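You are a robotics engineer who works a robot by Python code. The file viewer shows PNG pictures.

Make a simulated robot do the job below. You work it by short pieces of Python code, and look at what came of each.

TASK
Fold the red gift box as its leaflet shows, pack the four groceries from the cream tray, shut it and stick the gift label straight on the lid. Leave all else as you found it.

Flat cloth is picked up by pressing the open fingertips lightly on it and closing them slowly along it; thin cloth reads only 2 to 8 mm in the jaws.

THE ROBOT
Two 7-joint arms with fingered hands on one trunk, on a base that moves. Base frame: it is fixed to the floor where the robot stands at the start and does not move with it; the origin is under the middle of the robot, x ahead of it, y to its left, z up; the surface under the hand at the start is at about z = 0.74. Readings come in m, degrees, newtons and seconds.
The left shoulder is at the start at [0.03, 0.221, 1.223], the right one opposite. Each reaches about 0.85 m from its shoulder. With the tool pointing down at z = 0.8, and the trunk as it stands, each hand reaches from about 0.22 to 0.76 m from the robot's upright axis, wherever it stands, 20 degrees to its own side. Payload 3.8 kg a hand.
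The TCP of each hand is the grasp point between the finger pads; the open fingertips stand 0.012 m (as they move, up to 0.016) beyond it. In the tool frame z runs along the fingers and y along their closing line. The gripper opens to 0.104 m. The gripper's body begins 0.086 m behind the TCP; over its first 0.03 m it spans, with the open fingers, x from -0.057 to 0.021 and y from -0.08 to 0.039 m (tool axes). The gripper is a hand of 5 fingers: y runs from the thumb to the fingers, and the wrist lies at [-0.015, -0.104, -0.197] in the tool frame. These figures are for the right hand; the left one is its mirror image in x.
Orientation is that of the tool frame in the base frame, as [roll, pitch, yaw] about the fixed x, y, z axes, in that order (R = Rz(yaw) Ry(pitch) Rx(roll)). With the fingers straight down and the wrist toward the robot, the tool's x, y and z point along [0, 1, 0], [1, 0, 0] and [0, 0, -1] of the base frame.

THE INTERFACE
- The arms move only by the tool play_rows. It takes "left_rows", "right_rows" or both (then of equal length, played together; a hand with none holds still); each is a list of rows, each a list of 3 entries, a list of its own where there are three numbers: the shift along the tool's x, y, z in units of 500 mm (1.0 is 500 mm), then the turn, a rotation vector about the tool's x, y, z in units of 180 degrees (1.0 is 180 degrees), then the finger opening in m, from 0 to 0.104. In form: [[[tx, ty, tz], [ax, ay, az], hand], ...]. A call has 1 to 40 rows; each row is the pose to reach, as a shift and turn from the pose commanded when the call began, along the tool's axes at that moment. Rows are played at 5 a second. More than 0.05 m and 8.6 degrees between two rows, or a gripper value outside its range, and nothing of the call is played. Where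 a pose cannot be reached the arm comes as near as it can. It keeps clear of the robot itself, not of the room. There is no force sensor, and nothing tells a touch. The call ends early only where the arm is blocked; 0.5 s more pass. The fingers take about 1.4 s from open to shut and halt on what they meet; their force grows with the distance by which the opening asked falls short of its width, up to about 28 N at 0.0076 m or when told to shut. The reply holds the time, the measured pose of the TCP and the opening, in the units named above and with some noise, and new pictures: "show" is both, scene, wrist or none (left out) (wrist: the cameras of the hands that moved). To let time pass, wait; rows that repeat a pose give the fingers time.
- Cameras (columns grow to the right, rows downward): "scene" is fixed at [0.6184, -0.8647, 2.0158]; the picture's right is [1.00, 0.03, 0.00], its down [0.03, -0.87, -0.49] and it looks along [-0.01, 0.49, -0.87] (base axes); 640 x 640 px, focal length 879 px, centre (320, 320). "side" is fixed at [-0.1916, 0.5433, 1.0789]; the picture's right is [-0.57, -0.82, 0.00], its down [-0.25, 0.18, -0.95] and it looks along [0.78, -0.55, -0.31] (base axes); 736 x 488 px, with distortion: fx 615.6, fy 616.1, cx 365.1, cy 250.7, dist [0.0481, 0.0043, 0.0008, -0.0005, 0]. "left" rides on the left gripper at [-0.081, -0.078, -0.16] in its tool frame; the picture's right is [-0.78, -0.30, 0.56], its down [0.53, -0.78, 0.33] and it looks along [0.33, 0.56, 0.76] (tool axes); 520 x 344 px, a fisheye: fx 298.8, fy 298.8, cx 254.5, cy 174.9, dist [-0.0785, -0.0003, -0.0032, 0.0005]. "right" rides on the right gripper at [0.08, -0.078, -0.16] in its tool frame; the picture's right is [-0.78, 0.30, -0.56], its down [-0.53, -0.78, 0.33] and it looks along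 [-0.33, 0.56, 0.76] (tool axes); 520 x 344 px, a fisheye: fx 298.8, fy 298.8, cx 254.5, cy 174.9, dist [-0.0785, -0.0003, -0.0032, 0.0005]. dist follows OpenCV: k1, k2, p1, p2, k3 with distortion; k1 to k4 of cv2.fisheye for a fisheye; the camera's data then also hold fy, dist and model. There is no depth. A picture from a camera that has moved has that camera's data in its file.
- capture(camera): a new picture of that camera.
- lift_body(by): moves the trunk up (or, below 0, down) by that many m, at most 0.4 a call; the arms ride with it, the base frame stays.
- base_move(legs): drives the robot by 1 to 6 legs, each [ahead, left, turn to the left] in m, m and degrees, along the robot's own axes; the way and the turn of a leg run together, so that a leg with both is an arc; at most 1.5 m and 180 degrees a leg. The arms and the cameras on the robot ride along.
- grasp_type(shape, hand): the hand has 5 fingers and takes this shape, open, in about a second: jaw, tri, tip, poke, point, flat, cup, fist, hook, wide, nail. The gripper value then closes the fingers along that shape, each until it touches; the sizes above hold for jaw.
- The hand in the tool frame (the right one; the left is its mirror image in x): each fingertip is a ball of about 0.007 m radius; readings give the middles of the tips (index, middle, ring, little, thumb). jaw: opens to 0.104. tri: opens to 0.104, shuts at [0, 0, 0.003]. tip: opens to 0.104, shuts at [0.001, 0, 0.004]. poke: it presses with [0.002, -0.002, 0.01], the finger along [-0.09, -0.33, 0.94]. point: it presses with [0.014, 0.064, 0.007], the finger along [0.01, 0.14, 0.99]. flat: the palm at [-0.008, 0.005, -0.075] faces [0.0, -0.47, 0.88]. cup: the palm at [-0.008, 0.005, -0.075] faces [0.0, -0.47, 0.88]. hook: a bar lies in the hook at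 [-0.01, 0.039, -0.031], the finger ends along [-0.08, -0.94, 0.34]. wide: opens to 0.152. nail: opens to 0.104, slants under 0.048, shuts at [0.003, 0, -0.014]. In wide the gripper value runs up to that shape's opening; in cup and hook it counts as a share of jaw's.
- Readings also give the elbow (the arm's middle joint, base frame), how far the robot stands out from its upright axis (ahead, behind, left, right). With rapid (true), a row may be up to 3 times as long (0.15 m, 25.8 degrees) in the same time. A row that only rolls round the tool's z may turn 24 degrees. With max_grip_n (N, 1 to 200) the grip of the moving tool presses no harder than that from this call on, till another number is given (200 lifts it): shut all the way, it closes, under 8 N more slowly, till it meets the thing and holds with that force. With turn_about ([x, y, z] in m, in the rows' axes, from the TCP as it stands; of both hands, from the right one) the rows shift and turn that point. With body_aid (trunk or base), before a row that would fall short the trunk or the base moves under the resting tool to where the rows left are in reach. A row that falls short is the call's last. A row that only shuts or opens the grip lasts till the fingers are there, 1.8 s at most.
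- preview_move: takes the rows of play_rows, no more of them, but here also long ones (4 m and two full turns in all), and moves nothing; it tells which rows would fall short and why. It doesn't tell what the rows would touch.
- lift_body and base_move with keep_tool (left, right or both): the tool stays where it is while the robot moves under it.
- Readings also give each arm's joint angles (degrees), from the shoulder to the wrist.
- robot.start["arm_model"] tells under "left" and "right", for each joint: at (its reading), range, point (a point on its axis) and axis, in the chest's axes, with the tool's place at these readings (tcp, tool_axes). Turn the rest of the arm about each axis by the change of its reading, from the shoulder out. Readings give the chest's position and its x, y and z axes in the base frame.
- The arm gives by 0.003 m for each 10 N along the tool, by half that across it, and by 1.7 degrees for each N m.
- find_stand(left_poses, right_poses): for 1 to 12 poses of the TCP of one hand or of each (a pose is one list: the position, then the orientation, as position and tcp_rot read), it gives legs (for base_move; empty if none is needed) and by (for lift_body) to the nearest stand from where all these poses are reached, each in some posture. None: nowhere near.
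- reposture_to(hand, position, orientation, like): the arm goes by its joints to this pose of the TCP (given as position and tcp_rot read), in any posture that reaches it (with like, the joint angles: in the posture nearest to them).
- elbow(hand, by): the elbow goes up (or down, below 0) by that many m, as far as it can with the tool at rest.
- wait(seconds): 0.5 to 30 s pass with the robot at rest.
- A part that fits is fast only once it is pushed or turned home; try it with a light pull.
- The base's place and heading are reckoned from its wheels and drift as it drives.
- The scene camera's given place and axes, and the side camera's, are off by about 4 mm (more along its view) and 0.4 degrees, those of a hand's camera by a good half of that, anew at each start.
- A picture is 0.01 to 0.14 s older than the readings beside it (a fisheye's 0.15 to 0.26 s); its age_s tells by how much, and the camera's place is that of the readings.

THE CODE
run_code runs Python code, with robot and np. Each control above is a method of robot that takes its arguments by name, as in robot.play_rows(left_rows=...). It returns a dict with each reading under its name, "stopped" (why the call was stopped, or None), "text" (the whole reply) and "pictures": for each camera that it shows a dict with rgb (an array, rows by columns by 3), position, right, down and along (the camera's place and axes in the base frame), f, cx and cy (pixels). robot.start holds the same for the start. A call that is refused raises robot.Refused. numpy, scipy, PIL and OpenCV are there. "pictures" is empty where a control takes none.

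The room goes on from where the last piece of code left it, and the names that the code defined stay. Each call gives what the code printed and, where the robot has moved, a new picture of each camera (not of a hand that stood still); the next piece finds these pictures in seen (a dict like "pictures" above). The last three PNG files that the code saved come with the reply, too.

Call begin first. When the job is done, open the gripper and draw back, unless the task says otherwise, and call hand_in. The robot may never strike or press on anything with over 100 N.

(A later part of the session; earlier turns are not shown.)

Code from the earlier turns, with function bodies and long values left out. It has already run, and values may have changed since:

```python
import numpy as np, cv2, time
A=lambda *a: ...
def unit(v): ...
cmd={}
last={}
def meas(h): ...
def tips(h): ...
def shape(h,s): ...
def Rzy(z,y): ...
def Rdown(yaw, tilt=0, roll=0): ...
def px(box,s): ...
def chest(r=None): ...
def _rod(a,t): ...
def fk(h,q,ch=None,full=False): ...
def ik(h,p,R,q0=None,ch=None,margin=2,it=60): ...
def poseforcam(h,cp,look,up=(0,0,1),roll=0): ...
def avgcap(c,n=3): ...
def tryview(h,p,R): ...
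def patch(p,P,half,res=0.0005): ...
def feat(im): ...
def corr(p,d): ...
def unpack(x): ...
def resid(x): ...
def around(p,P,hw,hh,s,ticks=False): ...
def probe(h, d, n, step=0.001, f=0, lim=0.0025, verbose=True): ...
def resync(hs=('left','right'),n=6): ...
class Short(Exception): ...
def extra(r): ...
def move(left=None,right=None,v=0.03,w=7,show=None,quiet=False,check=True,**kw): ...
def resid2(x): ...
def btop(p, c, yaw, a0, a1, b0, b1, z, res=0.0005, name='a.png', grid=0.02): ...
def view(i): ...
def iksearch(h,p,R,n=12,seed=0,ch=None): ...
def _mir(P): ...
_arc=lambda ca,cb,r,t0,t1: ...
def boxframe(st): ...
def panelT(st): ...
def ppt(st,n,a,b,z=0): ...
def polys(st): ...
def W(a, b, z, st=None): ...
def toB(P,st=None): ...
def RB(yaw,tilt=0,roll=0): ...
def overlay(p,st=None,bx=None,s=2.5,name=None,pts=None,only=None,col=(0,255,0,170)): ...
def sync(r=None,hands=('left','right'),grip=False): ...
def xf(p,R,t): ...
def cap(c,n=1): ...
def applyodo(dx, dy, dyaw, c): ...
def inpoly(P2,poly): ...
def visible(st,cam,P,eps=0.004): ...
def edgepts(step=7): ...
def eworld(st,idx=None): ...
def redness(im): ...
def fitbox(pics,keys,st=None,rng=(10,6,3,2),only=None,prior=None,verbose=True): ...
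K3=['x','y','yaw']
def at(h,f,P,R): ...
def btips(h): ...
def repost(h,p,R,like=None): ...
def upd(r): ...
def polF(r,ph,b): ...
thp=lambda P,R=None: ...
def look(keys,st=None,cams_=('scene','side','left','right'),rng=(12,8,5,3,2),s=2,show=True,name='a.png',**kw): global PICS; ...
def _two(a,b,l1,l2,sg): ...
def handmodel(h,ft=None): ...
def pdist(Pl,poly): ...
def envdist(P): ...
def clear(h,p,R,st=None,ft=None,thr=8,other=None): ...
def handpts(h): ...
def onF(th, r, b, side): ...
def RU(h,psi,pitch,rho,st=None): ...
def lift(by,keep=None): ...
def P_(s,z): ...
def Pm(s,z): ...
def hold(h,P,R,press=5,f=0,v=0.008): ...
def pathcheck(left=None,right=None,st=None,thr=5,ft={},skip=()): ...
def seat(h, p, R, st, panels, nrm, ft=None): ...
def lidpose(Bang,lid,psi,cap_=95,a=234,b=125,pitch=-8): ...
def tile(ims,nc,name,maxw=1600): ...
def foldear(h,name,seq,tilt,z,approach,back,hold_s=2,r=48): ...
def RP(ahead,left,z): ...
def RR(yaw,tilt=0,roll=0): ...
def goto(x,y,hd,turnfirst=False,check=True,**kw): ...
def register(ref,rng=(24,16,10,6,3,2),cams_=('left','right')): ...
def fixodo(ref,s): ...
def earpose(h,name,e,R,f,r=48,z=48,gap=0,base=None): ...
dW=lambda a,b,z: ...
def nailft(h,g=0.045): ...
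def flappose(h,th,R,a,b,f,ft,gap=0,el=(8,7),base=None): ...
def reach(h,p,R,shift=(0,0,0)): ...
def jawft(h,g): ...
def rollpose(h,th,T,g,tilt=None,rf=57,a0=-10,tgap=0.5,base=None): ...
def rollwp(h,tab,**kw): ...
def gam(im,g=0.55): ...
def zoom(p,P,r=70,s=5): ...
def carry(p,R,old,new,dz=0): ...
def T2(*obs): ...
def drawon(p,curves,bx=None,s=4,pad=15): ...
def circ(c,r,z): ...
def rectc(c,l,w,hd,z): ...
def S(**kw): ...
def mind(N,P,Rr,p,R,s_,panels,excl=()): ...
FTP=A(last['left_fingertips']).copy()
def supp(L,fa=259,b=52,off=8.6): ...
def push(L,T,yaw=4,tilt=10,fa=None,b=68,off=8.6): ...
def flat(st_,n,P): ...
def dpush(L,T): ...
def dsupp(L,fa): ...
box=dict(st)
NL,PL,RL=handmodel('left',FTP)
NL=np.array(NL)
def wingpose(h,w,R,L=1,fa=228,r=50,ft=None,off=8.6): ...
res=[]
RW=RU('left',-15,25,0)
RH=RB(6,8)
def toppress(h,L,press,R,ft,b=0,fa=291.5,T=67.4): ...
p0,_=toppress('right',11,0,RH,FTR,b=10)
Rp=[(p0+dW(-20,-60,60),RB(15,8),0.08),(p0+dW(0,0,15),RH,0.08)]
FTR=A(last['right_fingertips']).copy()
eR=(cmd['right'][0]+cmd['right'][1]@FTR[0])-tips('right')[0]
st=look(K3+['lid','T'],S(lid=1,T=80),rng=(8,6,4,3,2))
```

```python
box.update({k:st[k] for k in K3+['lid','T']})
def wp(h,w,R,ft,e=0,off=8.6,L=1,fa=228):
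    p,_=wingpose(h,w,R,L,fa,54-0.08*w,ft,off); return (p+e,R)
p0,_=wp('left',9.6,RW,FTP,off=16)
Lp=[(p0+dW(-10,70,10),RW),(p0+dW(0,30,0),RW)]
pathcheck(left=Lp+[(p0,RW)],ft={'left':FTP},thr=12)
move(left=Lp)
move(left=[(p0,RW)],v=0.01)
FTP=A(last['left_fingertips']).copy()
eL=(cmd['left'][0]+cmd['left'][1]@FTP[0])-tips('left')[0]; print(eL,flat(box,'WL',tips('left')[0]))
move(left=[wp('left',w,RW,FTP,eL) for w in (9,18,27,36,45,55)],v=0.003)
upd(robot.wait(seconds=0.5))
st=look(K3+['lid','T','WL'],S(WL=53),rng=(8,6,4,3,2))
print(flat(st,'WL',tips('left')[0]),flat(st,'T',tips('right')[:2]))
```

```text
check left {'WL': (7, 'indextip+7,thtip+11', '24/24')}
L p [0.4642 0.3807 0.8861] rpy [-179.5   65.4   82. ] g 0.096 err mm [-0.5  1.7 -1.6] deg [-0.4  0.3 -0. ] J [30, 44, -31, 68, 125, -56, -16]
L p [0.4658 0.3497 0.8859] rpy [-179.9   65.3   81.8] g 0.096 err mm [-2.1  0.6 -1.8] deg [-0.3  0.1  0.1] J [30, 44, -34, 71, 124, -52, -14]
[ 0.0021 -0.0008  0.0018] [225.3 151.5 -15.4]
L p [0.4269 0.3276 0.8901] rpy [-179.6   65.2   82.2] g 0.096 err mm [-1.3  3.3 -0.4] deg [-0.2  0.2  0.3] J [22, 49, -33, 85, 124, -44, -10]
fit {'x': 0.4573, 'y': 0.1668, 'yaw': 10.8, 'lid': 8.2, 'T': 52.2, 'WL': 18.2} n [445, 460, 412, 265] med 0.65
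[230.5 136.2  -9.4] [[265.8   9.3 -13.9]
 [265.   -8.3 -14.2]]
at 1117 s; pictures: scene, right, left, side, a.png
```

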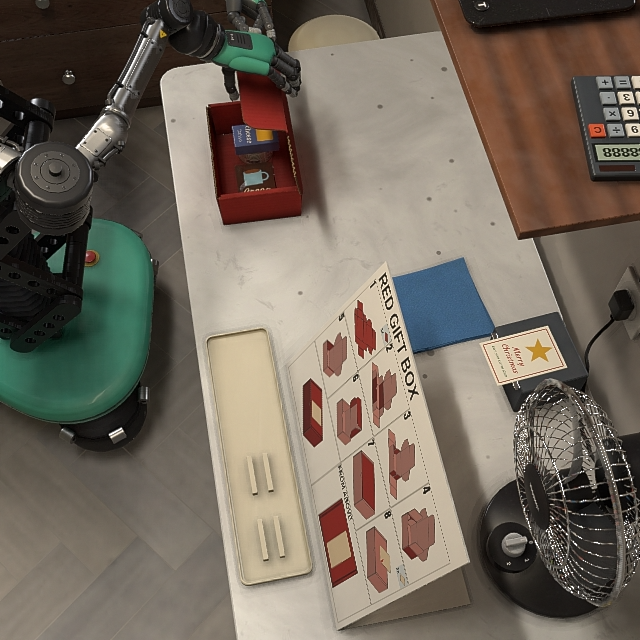

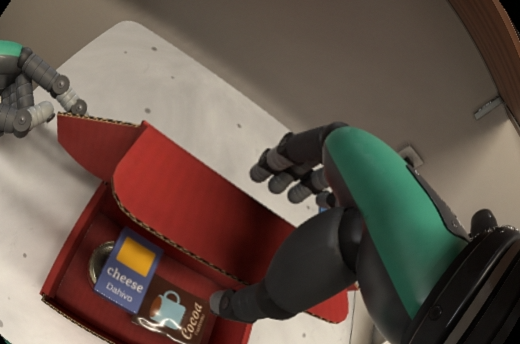

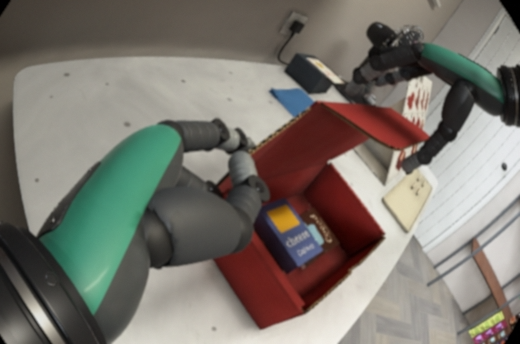

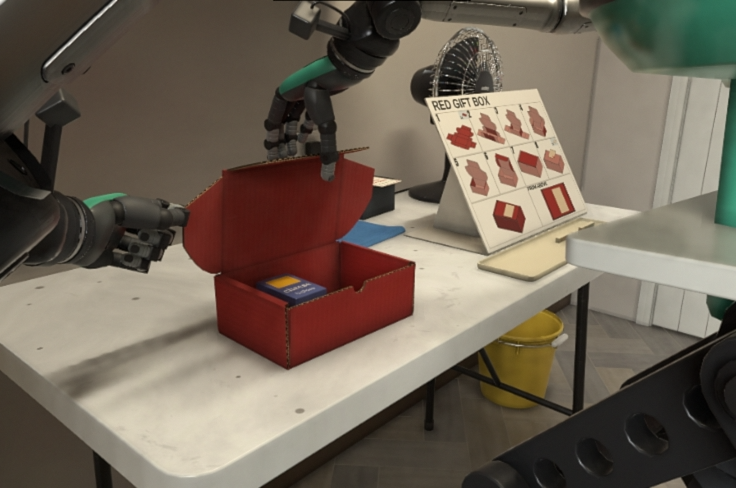

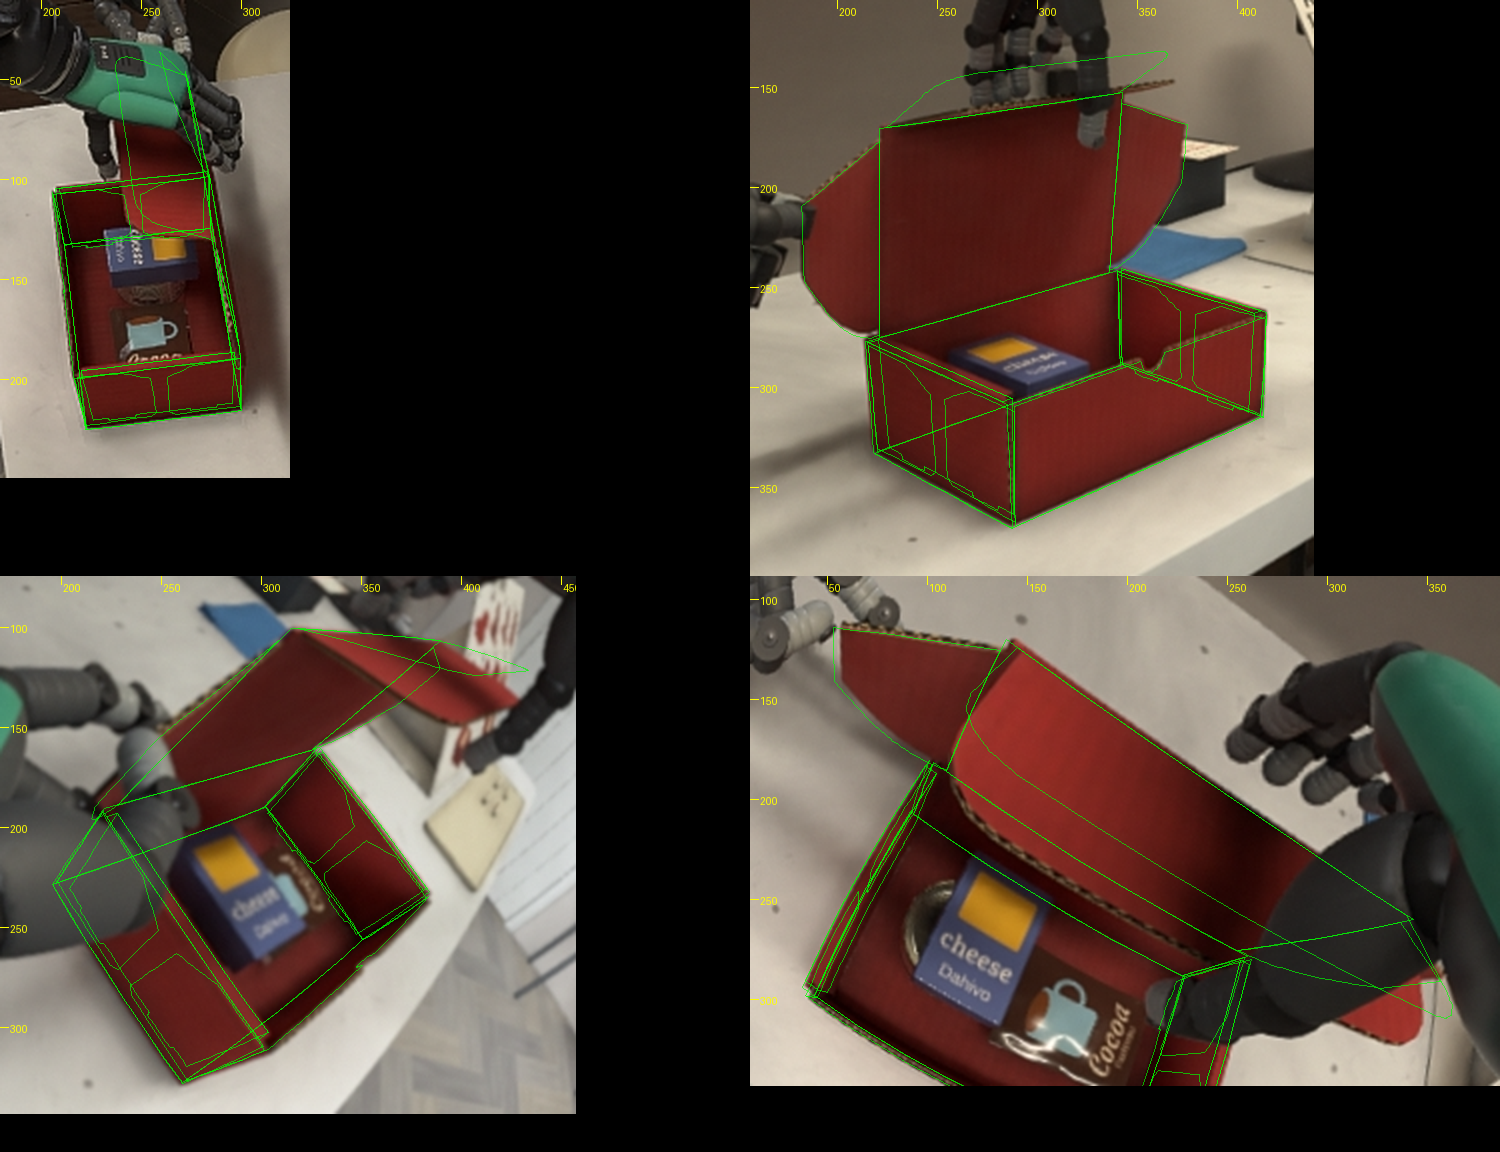

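```python
move(left=[(cmd['left'][0]+dW(22,6,0),)],v=0.005,right=[(cmd['right'][0]+dW(0,0,35),)])
move(left=[(cmd['left'][0]+dW(10,40,0),)],v=0.02)
upd(robot.wait(seconds=0.7))
s0=dict(st); s0.update(T=67,lid=10,WL=15)
st=look(K3+['lid','T','WL','WR'],s0,rng=(6,4,3,2))
box=dict(st)
for tilt in (0,-10,-15):
  for yaw in (0,5):
    R=RB(yaw,tilt); 
    for L in (10,0):
        p=ppt(S(lid=L),'T',312,62,0)+R[:,2]*0.007
        print(tilt,yaw,L,reach('right',p,R))
```

```text
L p [0.4481 0.3333 0.8897] rpy [-179.9   65.3   81.7] g 0.0001 err mm [-1.3  0.6 -0.8] deg [-0.3  0.1  0. ] J [26, 46, -33, 79, 123, -48, -11]
R p [0.4839 0.1735 0.9875] rpy [172.1   0.1 102.5] g 0.0804 err mm [ 1.6  1.5 -1.7] deg [-0.1  0.1 -0.1] J [75, 30, -78, 105, 34, -77, 67]
L p [0.4552 0.3756 0.8889] rpy [-179.9   65.3   81.7] g 0.0001 err mm [ 0.2  2.1 -1.6] deg [-0.3  0.1  0. ] J [28, 46, -32, 72, 126, -54, -15]
fit {'x': 0.458, 'y': 0.1662, 'yaw': 10.8, 'lid': 5.7, 'T': 73.8, 'WL': 10.3, 'WR': 1.0} n [442, 504, 457, 276] med 0.53
0 0 10 ([73, 17, -80, 93, 36, -80, 69], 0.0002)
0 0 0 ([75, 15, -79, 87, 38, -78, 66], 0.0)
0 5 10 ([74, 18, -80, 94, 38, -77, 64], 0.0001)
0 5 0 ([75, 16, -80, 88, 40, -75, 61], 0.0001)
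-10 0 10 ([75, 14, -78, 85, 48, -82, 62], 0.0)
-10 0 0 ([77, 11, -77, 78, 49, -81, 58], 0.0)
-10 5 10 ([76, 15, -79, 85, 49, -80, 57], 0.0)
-10 5 0 ([77, 12, -78, 78, 51, -78, 53], 0.0)
-15 0 10 ([76, 12, -77, 80, 53, -84, 59], 0.0)
-15 0 0 ([78, 9, -77, 72, 54, -82, 55], 0.0002)
-15 5 10 ([77, 12, -78, 80, 54, -82, 54], 0.0001)
-15 5 0 ([78, 9, -77, 72, 56, -80, 50], 0.0002)
at 1121 s; pictures: scene, right, left, side, a.png
```

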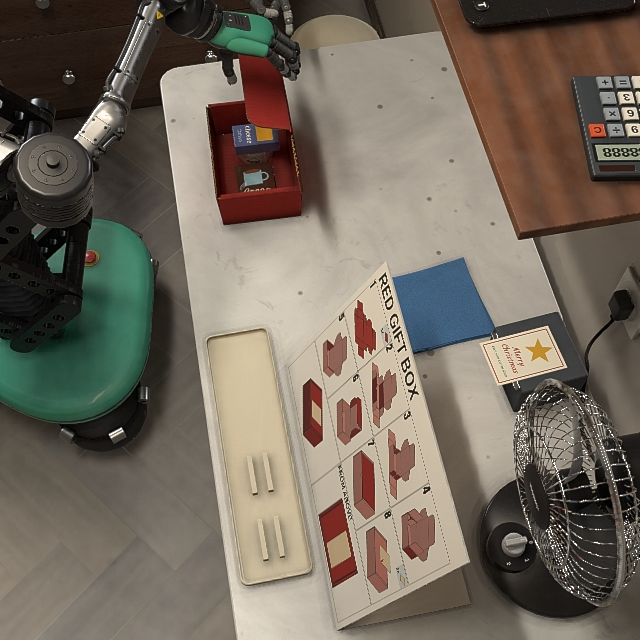

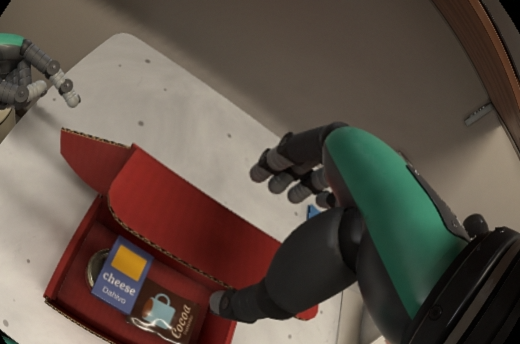

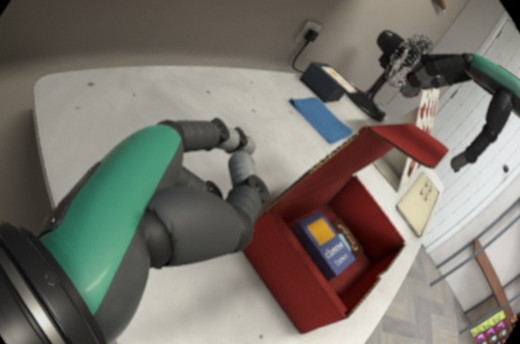

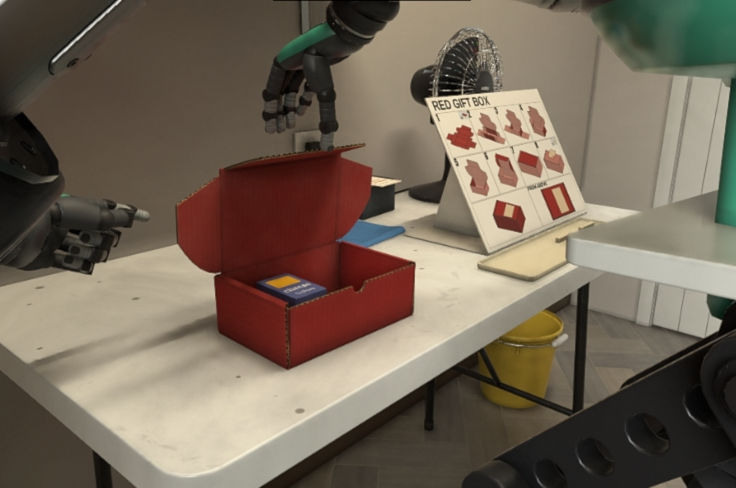

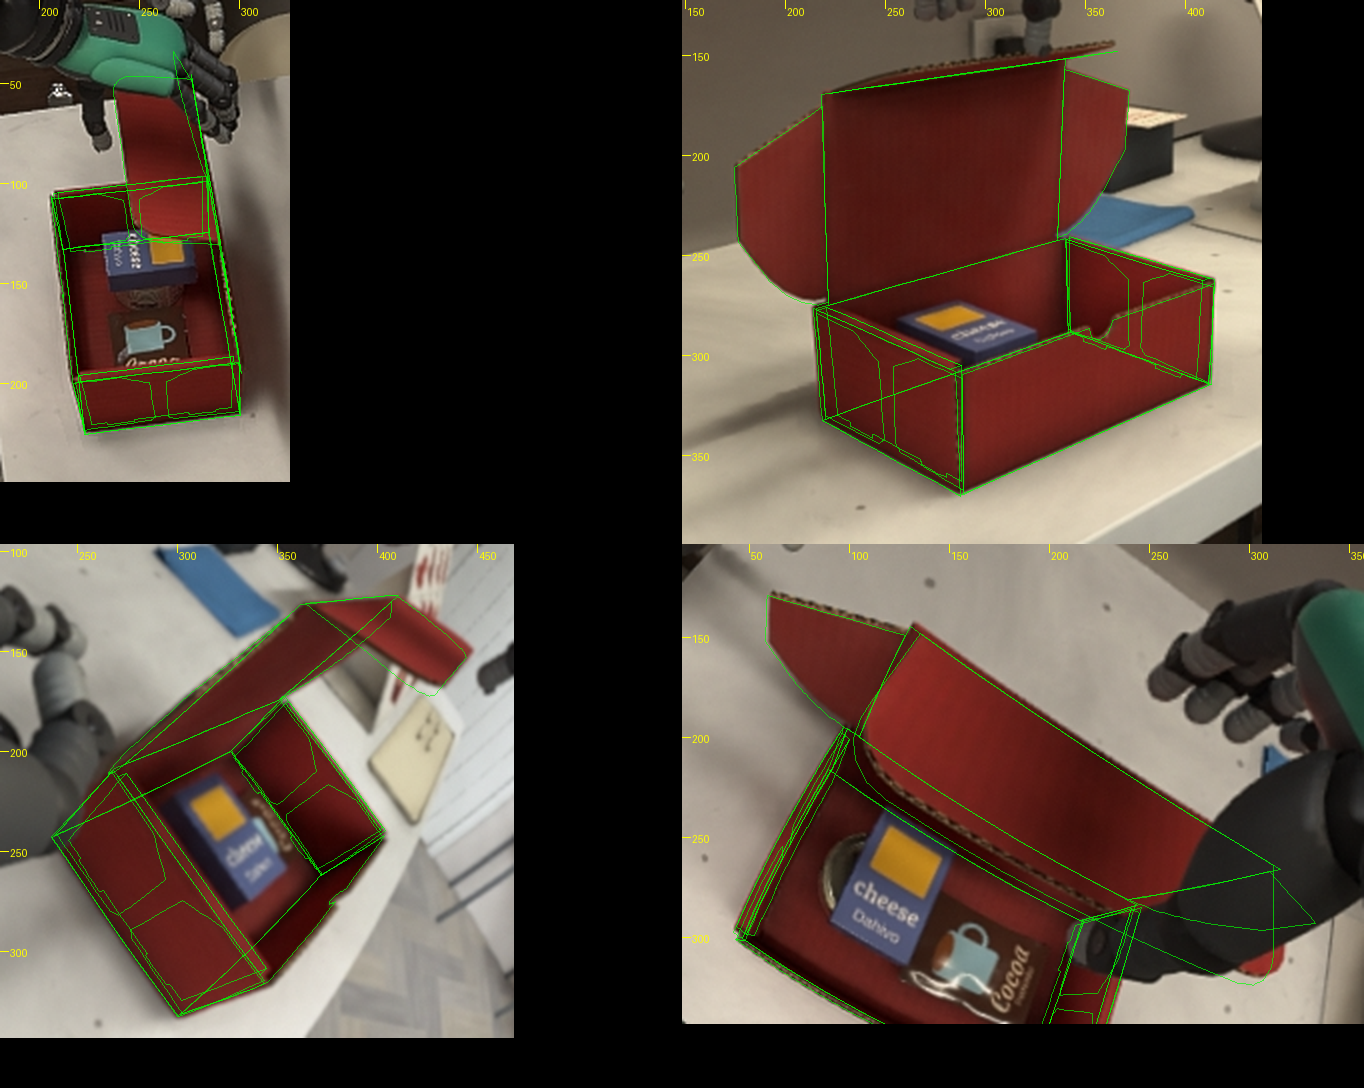

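```python
s0=dict(box); s0['T']=68
box=fitbox(PICS,K3+['lid','T','WL','WR'],s0,rng=(3,2,2))
RC=RB(1,-14)
pc=ppt(box,'T',312,60,0)+RC[:,2]*0.007
Rp=[(cmd['right'][0]+A(0,0,0.012),cmd['right'][1],0.098),(pc-RC[:,2]*0.04,RC,0.098)]
pathcheck(right=Rp+[(pc,RC,0.098)],ft={'right':jawft('right',0.098)},thr=10)
move(right=Rp)
eR=cmd['right'][0]-meas('right')[0]; print(eR)
move(right=[(pc+eR,RC)],v=0.008)
print(flat(box,'T',tips('right')))
move(right=[(cmd['right'][0],RC,0.08)],max_grip_n=22)
move(right=[(cmd['right'][0],RC,0.055)])
upd(robot.wait(seconds=0.7))
st=look(K3+['lid','T'],box,rng=(6,4,3,2))
print(flat(st,'T',tips('right')))
```

```text
fit {'x': 0.458, 'y': 0.1662, 'yaw': 10.8, 'lid': 5.8, 'T': 68.9, 'WL': 9.3, 'WR': 0.9} n [445, 504, 453, 281] med 0.51
check right {'lid': (9, 'indextip+9', '15/15')}
R p [0.4829 0.2342 0.9911] rpy [-165.6    0.4  102. ] g 0.0969 err mm [ 0.6  2.2 -1.1] deg [-0.5  0.3  0.2] J [80, 9, -74, 75, 54, -87, 54]
[-0.0006 -0.0022  0.0011]
R p [0.4714 0.2276 0.954 ] rpy [-165.7    0.3  101.9] g 0.0969 err mm [-0.8 -0.4 -0.5] deg [-0.4  0.2  0.1] J [77, 11, -77, 78, 53, -84, 56]
[[258.6  63.1   9. ]
 [257.6  48.    9. ]
 [257.2  31.3   5.3]
 [260.   16.3 -11.9]
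 [370.6  57.   10.9]]
R p [0.4716 0.2276 0.9542] rpy [-165.7    0.3  101.9] g 0.0811 err mm [-0.6 -0.4 -0.3] deg [-0.4  0.2  0.1] J [77, 11, -77, 78, 53, -84, 56]
R p [0.4735 0.2289 0.954 ] rpy [-166.2    0.2  102. ] g 0.0683 err mm [ 1.3  0.9 -0.5] deg [-0.2 -0.2  0.2] J [77, 11, -77, 79, 52, -83, 56]
fit {'x': 0.4597, 'y': 0.1664, 'yaw': 10.4, 'lid': 6.9, 'T': 65.6} n [520, 477, 457, 256] med 0.46
[[269.2  65.6   8.1]
 [268.8  48.9   7.1]
 [270.2  31.8   3.9]
 [272.1  16.2 -10.1]
 [348.5  58.5  13. ]]
at 1127 s; pictures: scene, right, side, a.png
```

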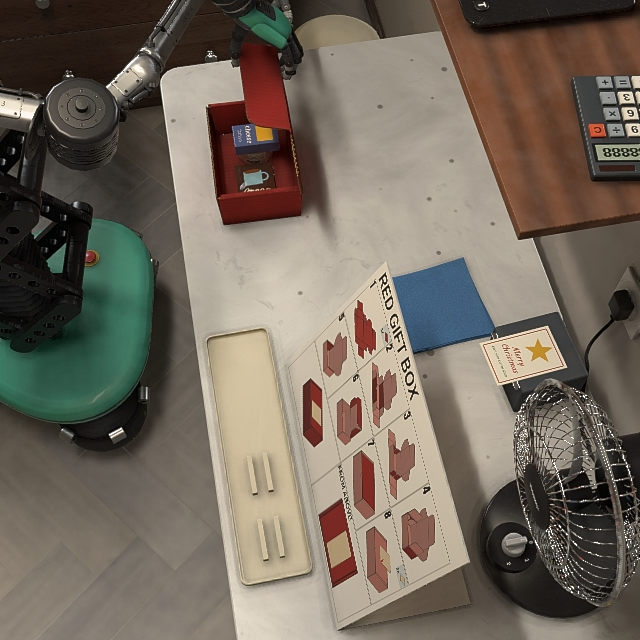

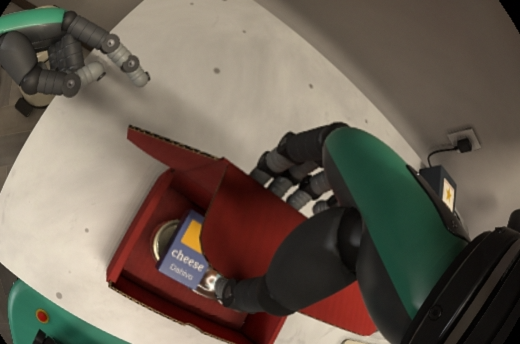

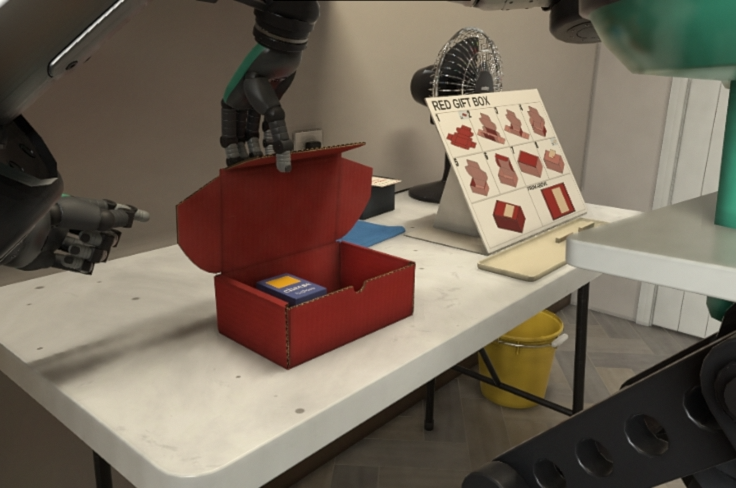

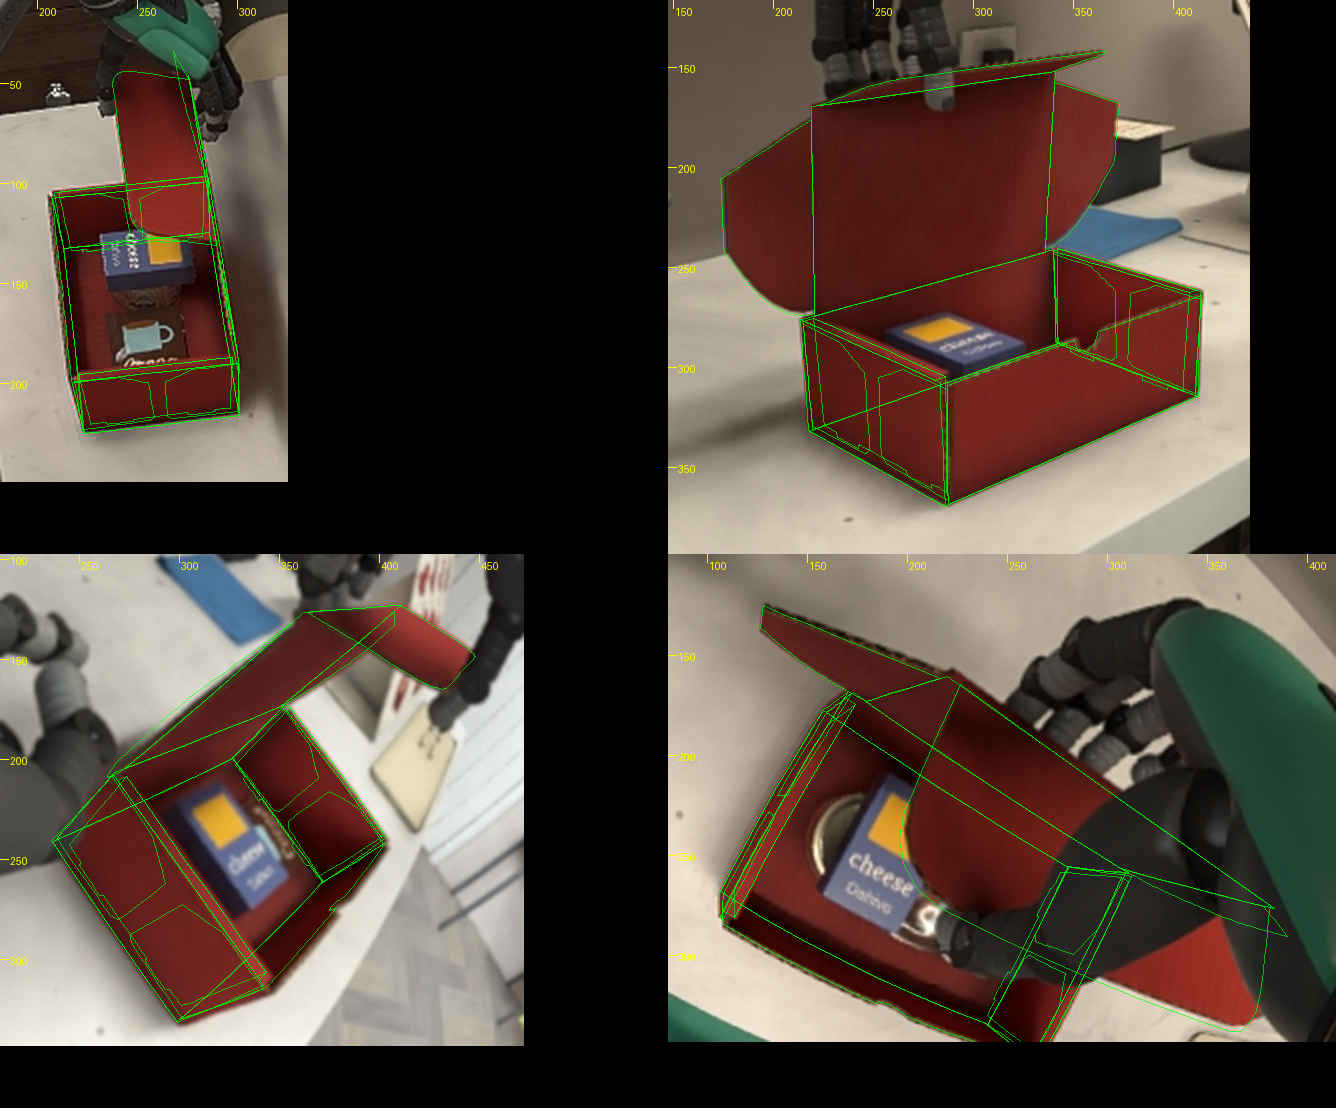

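```python
box.update({k:st[k] for k in ['lid','T']})
move(right=[(cmd['right'][0]+dW(12,0,-2.5),)],v=0.004)
p0,_=wp('left',9.6,RW,FTP,eL,off=16,fa=236)
Lp=[(p0+dW(0,30,0),RW),(p0,RW)]
pathcheck(left=Lp,st=S(lid=1),ft={'left':FTP},thr=12)
move(left=Lp,v=0.015)
FTP=A(last['left_fingertips']).copy()
eL=(cmd['left'][0]+cmd['left'][1]@FTP[0])-tips('left')[0]; print(eL,flat(S(lid=1),'WL',tips('left')[0]))
move(left=[wp('left',w,RW,FTP,eL,fa=236) for w in (9,18,27,36,45)],v=0.0025)
upd(robot.wait(seconds=0.5))
st=look(K3+['lid','T','WL'],S(WL=42,lid=1,T=70),rng=(8,6,4,3,2))
print(flat(st,'WL',tips('left')[0]),flat(st,'T',tips('right')))
```

```text
R p [0.4842 0.2309 0.9539] rpy [-166.5    0.3  101.9] g 0.0659 err mm [0.2 0.7 1.9] deg [-0.2 -0.6  0.1] J [77, 10, -77, 75, 52, -82, 55]
check left {'WL': (9, 'indextip+9,thtip+12', '7/7')}
L p [0.4441 0.3456 0.8971] rpy [-179.9   65.3   81.7] g 0.0001 err mm [-2.5  1.3 -1.3] deg [-0.3  0.1  0. ] J [26, 48, -32, 80, 124, -49, -11]
[ 0.0024 -0.0014  0.0013] [236.9 151.  -14.6]
L p [0.4145 0.3273 0.8969] rpy [-179.6   65.2   82.2] g 0.096 err mm [ 0.1  2.8 -0.7] deg [-0.2  0.2  0.3] J [19, 52, -32, 89, 126, -43, -10]
fit {'x': 0.4591, 'y': 0.1668, 'yaw': 10.6, 'lid': 1.3, 'T': 72.4, 'WL': 41.4} n [454, 484, 389, 261] med 0.47
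[236.6 148.3  -6.6] [[272.2  65.6   9. ]
 [271.   48.5   8.3]
 [272.4  32.7   4.6]
 [273.1  15.6  -9.3]
 [349.7  58.4  12.6]]
at 1133 s; pictures: scene, right, left, side, a.png
```

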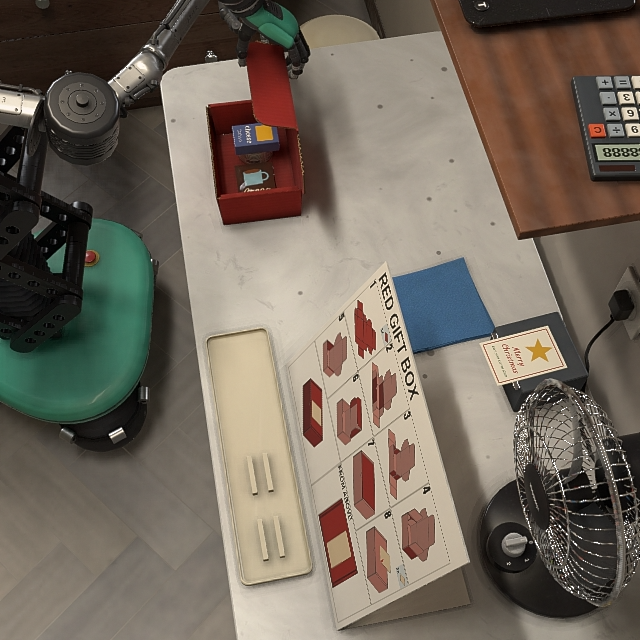

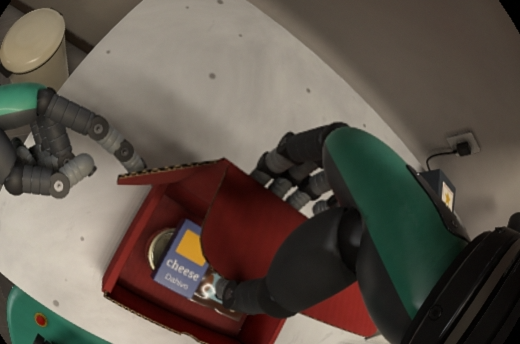

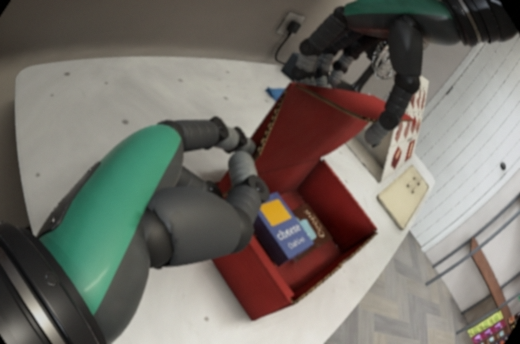

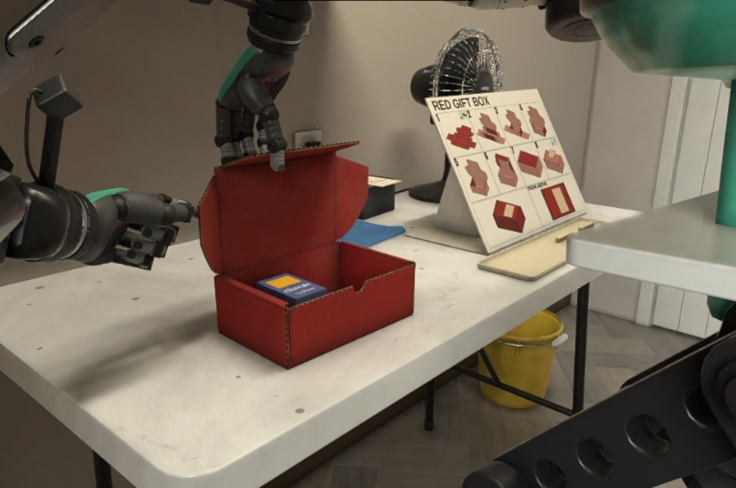

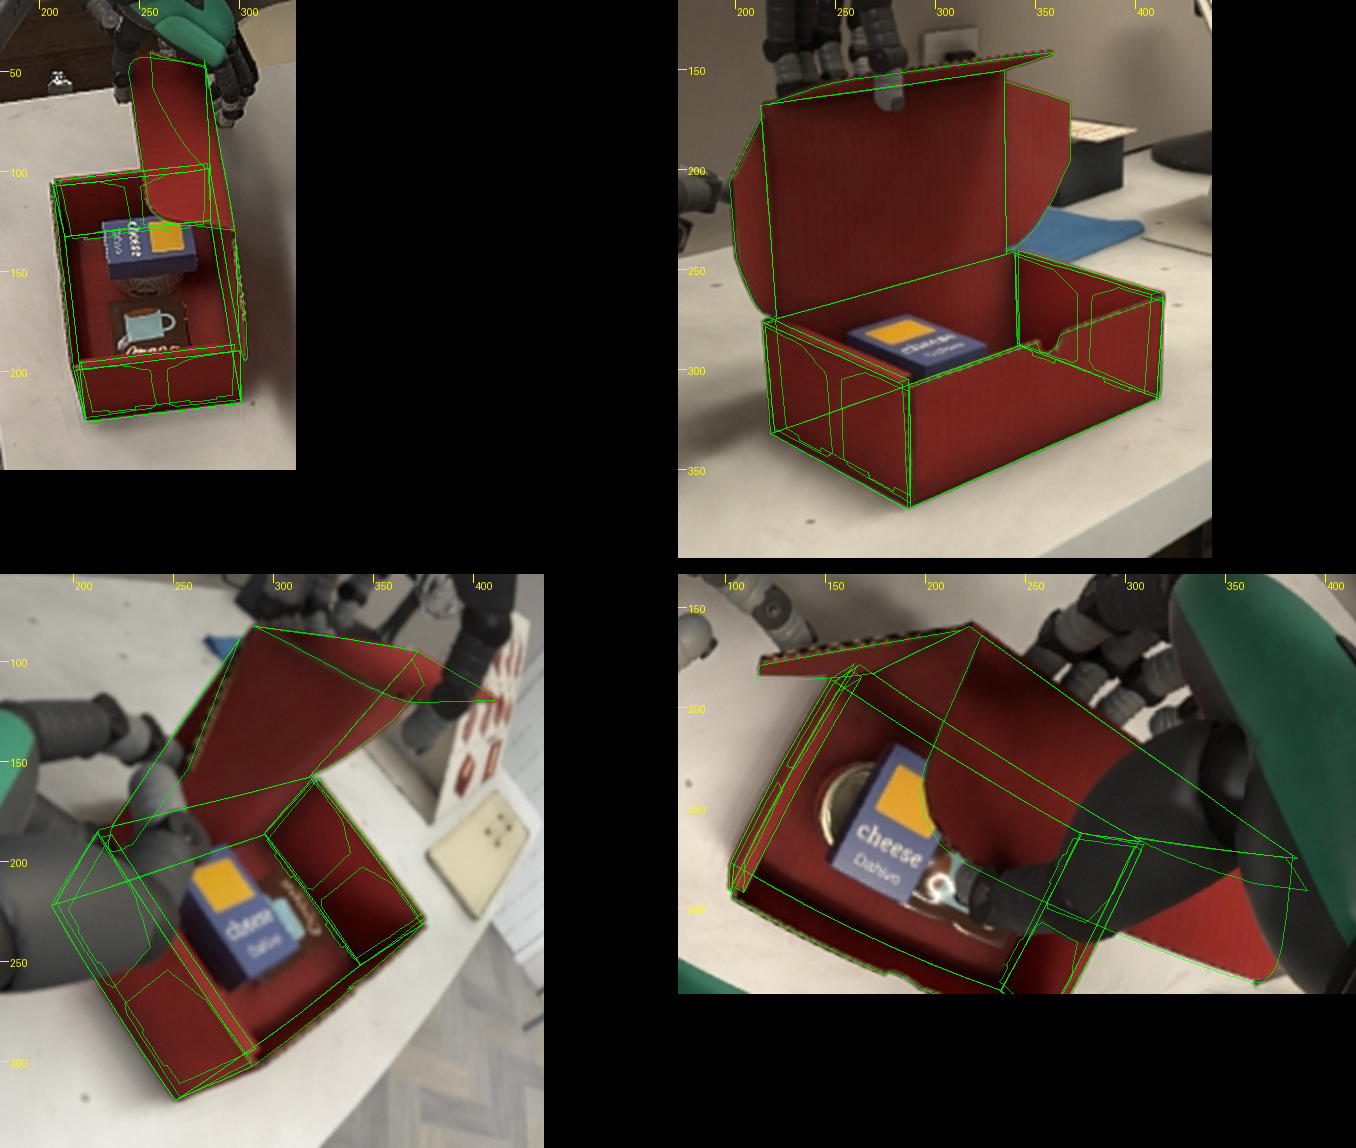

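```python
box.update({k:st[k] for k in K3+['lid','T']})
Lp=[wp('left',w,RW,FTP,eL,fa=236) for w in (55,65,75,85,95,103,110)]
pathcheck(left=Lp,st=S(WL=115),ft={'left':FTP},thr=8,skip=('WL',))
move(left=Lp,v=0.0025)
upd(robot.wait(seconds=0.5))
st=look(K3+['lid','T','WL'],S(WL=107),rng=(8,6,4,3,2))
print(flat(st,'WL',tips('left')[0]),flat(st,'T',tips('right')))
```

```text
check left {}
L p [0.4081 0.2757 0.898 ] rpy [-179.8   65.2   82. ] g 0.096 err mm [-1.4  1.9  0.4] deg [-0.2  0.1  0.2] J [20, 50, -37, 95, 119, -36, -4]
fit {'x': 0.4582, 'y': 0.1669, 'yaw': 11.0, 'lid': 1.5, 'T': 65.2, 'WL': 113.3} n [445, 481, 358, 234] med 0.46
[238.3 139.6 -10.2] [[269.9  63.5   6.6]
 [269.7  47.7   7. ]
 [271.3  30.9   2.6]
 [277.9  16.1  -9.2]
 [342.3  57.6  18.7]]
at 1139 s; pictures: scene, right, left, side, a.png
```

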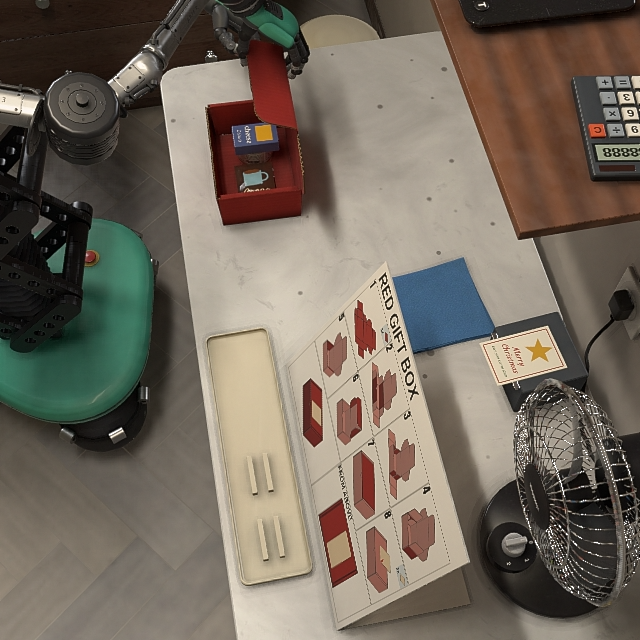

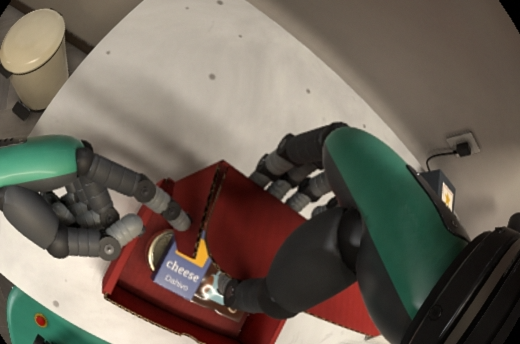

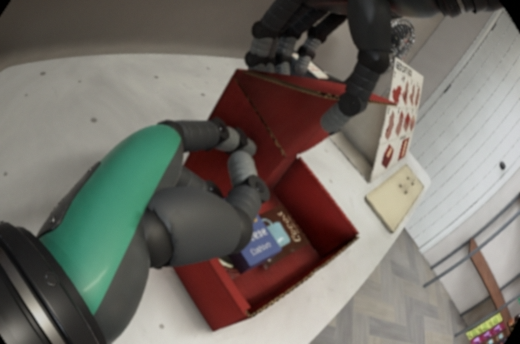

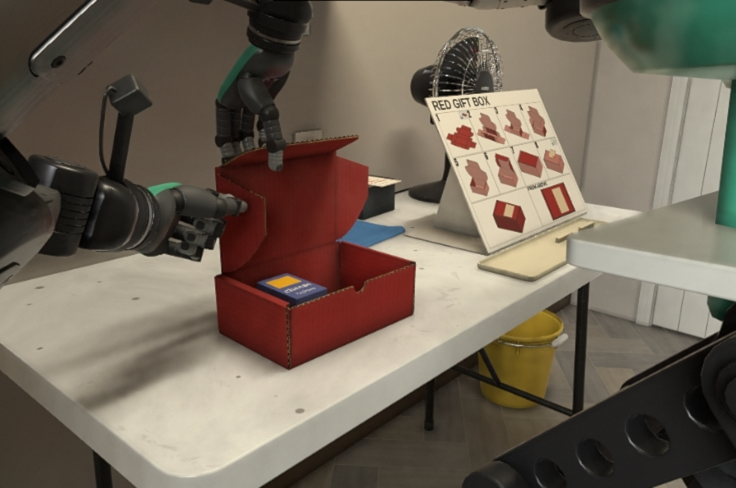

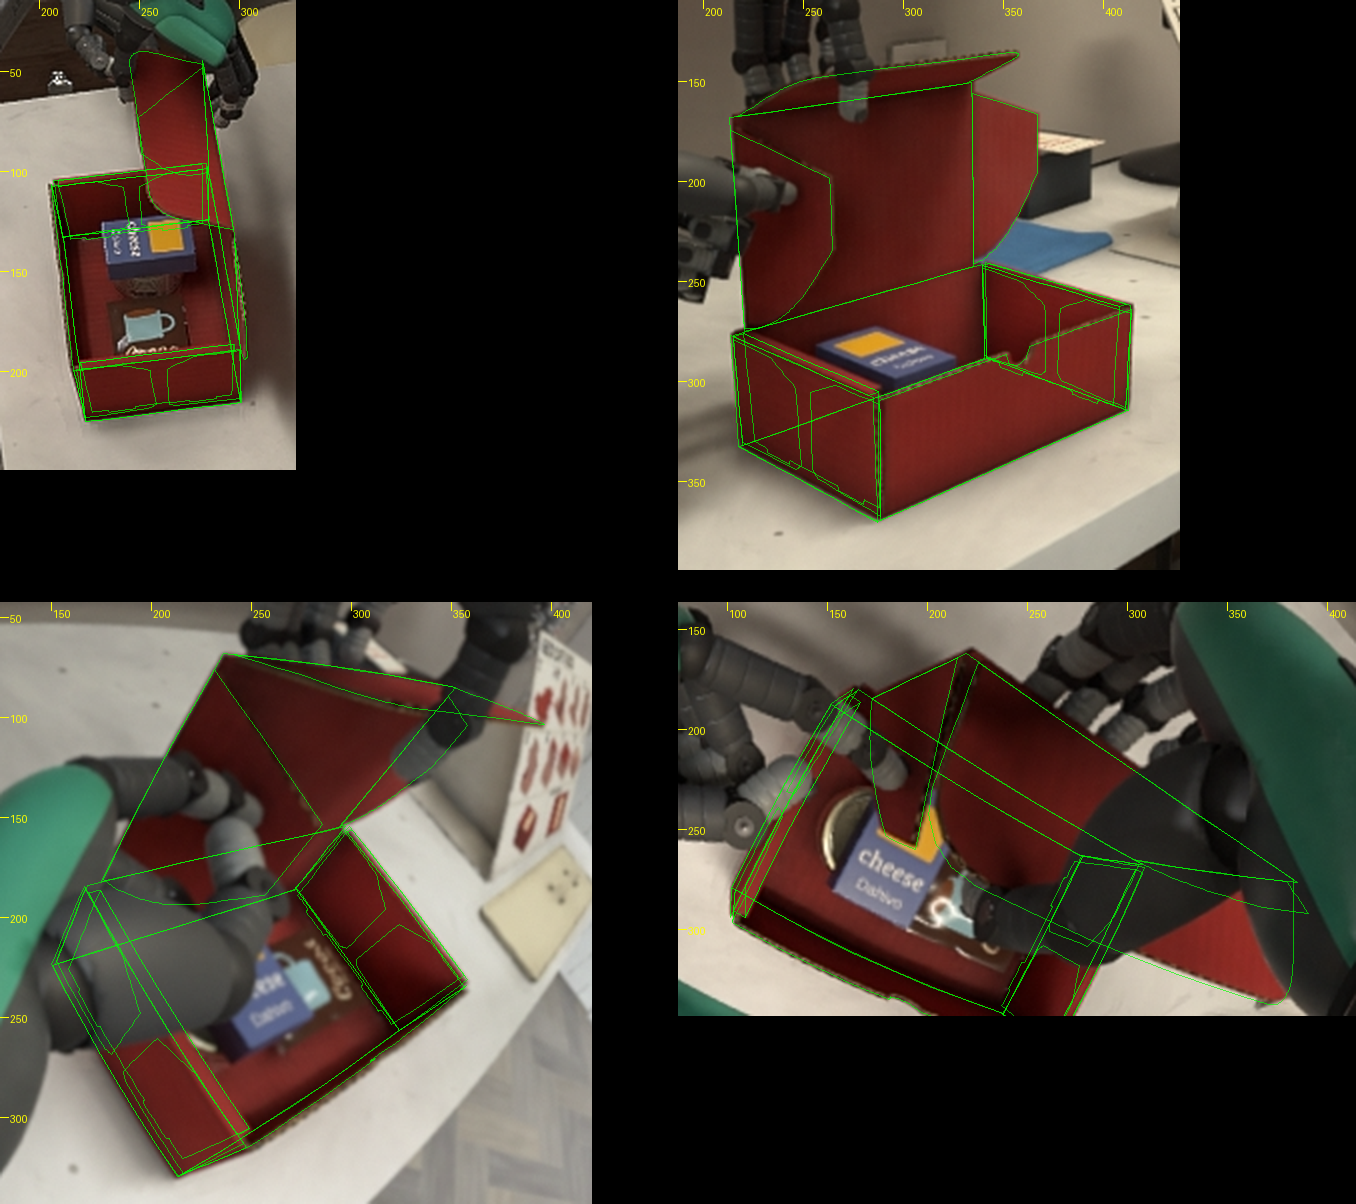

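```python
move(left=[wp('left',w,RW,FTP,eL,fa=236) for w in (95,80,65)],v=0.008)
move(right=[(cmd['right'][0],RC,0.085)],max_grip_n=28)
move(right=[(cmd['right'][0],RC,0.1)])
move(right=[(cmd['right'][0]-RC[:,2]*0.045,)],left=[(cmd['left'][0]+dW(-10,60,10),)],v=0.015)
move(right=[(W(-60,-60,300),RB(20,5)),(W(-90,-200,260),RB(45,10))])
upd(robot.wait(seconds=0.7))
st=look(K3+['lid','T','WL','WR'],S(WL=82,lid=3,T=67),rng=(8,6,4,3,2))
```

```text
L p [0.4049 0.3108 0.8954] rpy [-179.7   65.3   82.1] g 0.096 err mm [-2.8  0.9 -2.2] deg [-0.3  0.2  0.3] J [18, 52, -32, 92, 123, -41, -8]
R p [0.4834 0.2305 0.9509] rpy [-165.8    0.4  101.9] g 0.0846 err mm [-0.6  0.3 -1.1] deg [-0.4  0.1  0.1] J [77, 10, -77, 74, 53, -82, 54]
R p [0.4835 0.2306 0.951 ] rpy [-165.8    0.4  101.9] g 0.0949 err mm [-0.5  0.4 -1. ] deg [-0.4  0.1  0.1] J [77, 10, -77, 74, 52, -82, 54]
L p [0.3858 0.3675 0.9068] rpy [-179.5   65.2   82.2] g 0.096 err mm [-0.9  0.4 -0.8] deg [-0.2  0.2  0.2] J [11, 58, -25, 92, 132, -46, -14]
R p [0.4945 0.2343 0.9948] rpy [-165.8    0.4  101.9] g 0.0949 err mm [-0.2  1.9 -0.9] deg [-0.4  0.1  0.1] J [81, 8, -74, 72, 55, -85, 52]
R p [ 0.4082 -0.0439  0.9996] rpy [170.1  -0.1 145.7] g 0.0949 err mm [ 0.6  2.5 -0.9] deg [-0.   0.1  0.1] J [60, 82, -63, 120, 99, -42, -22]
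fit {'x': 0.457, 'y': 0.1665, 'yaw': 11.1, 'lid': 2.2, 'T': 66.8, 'WL': 76.9, 'WR': 0.6} n [408, 508, 443, 492] med 0.45
at 1152 s; pictures: scene, right, left, side, a.png
```

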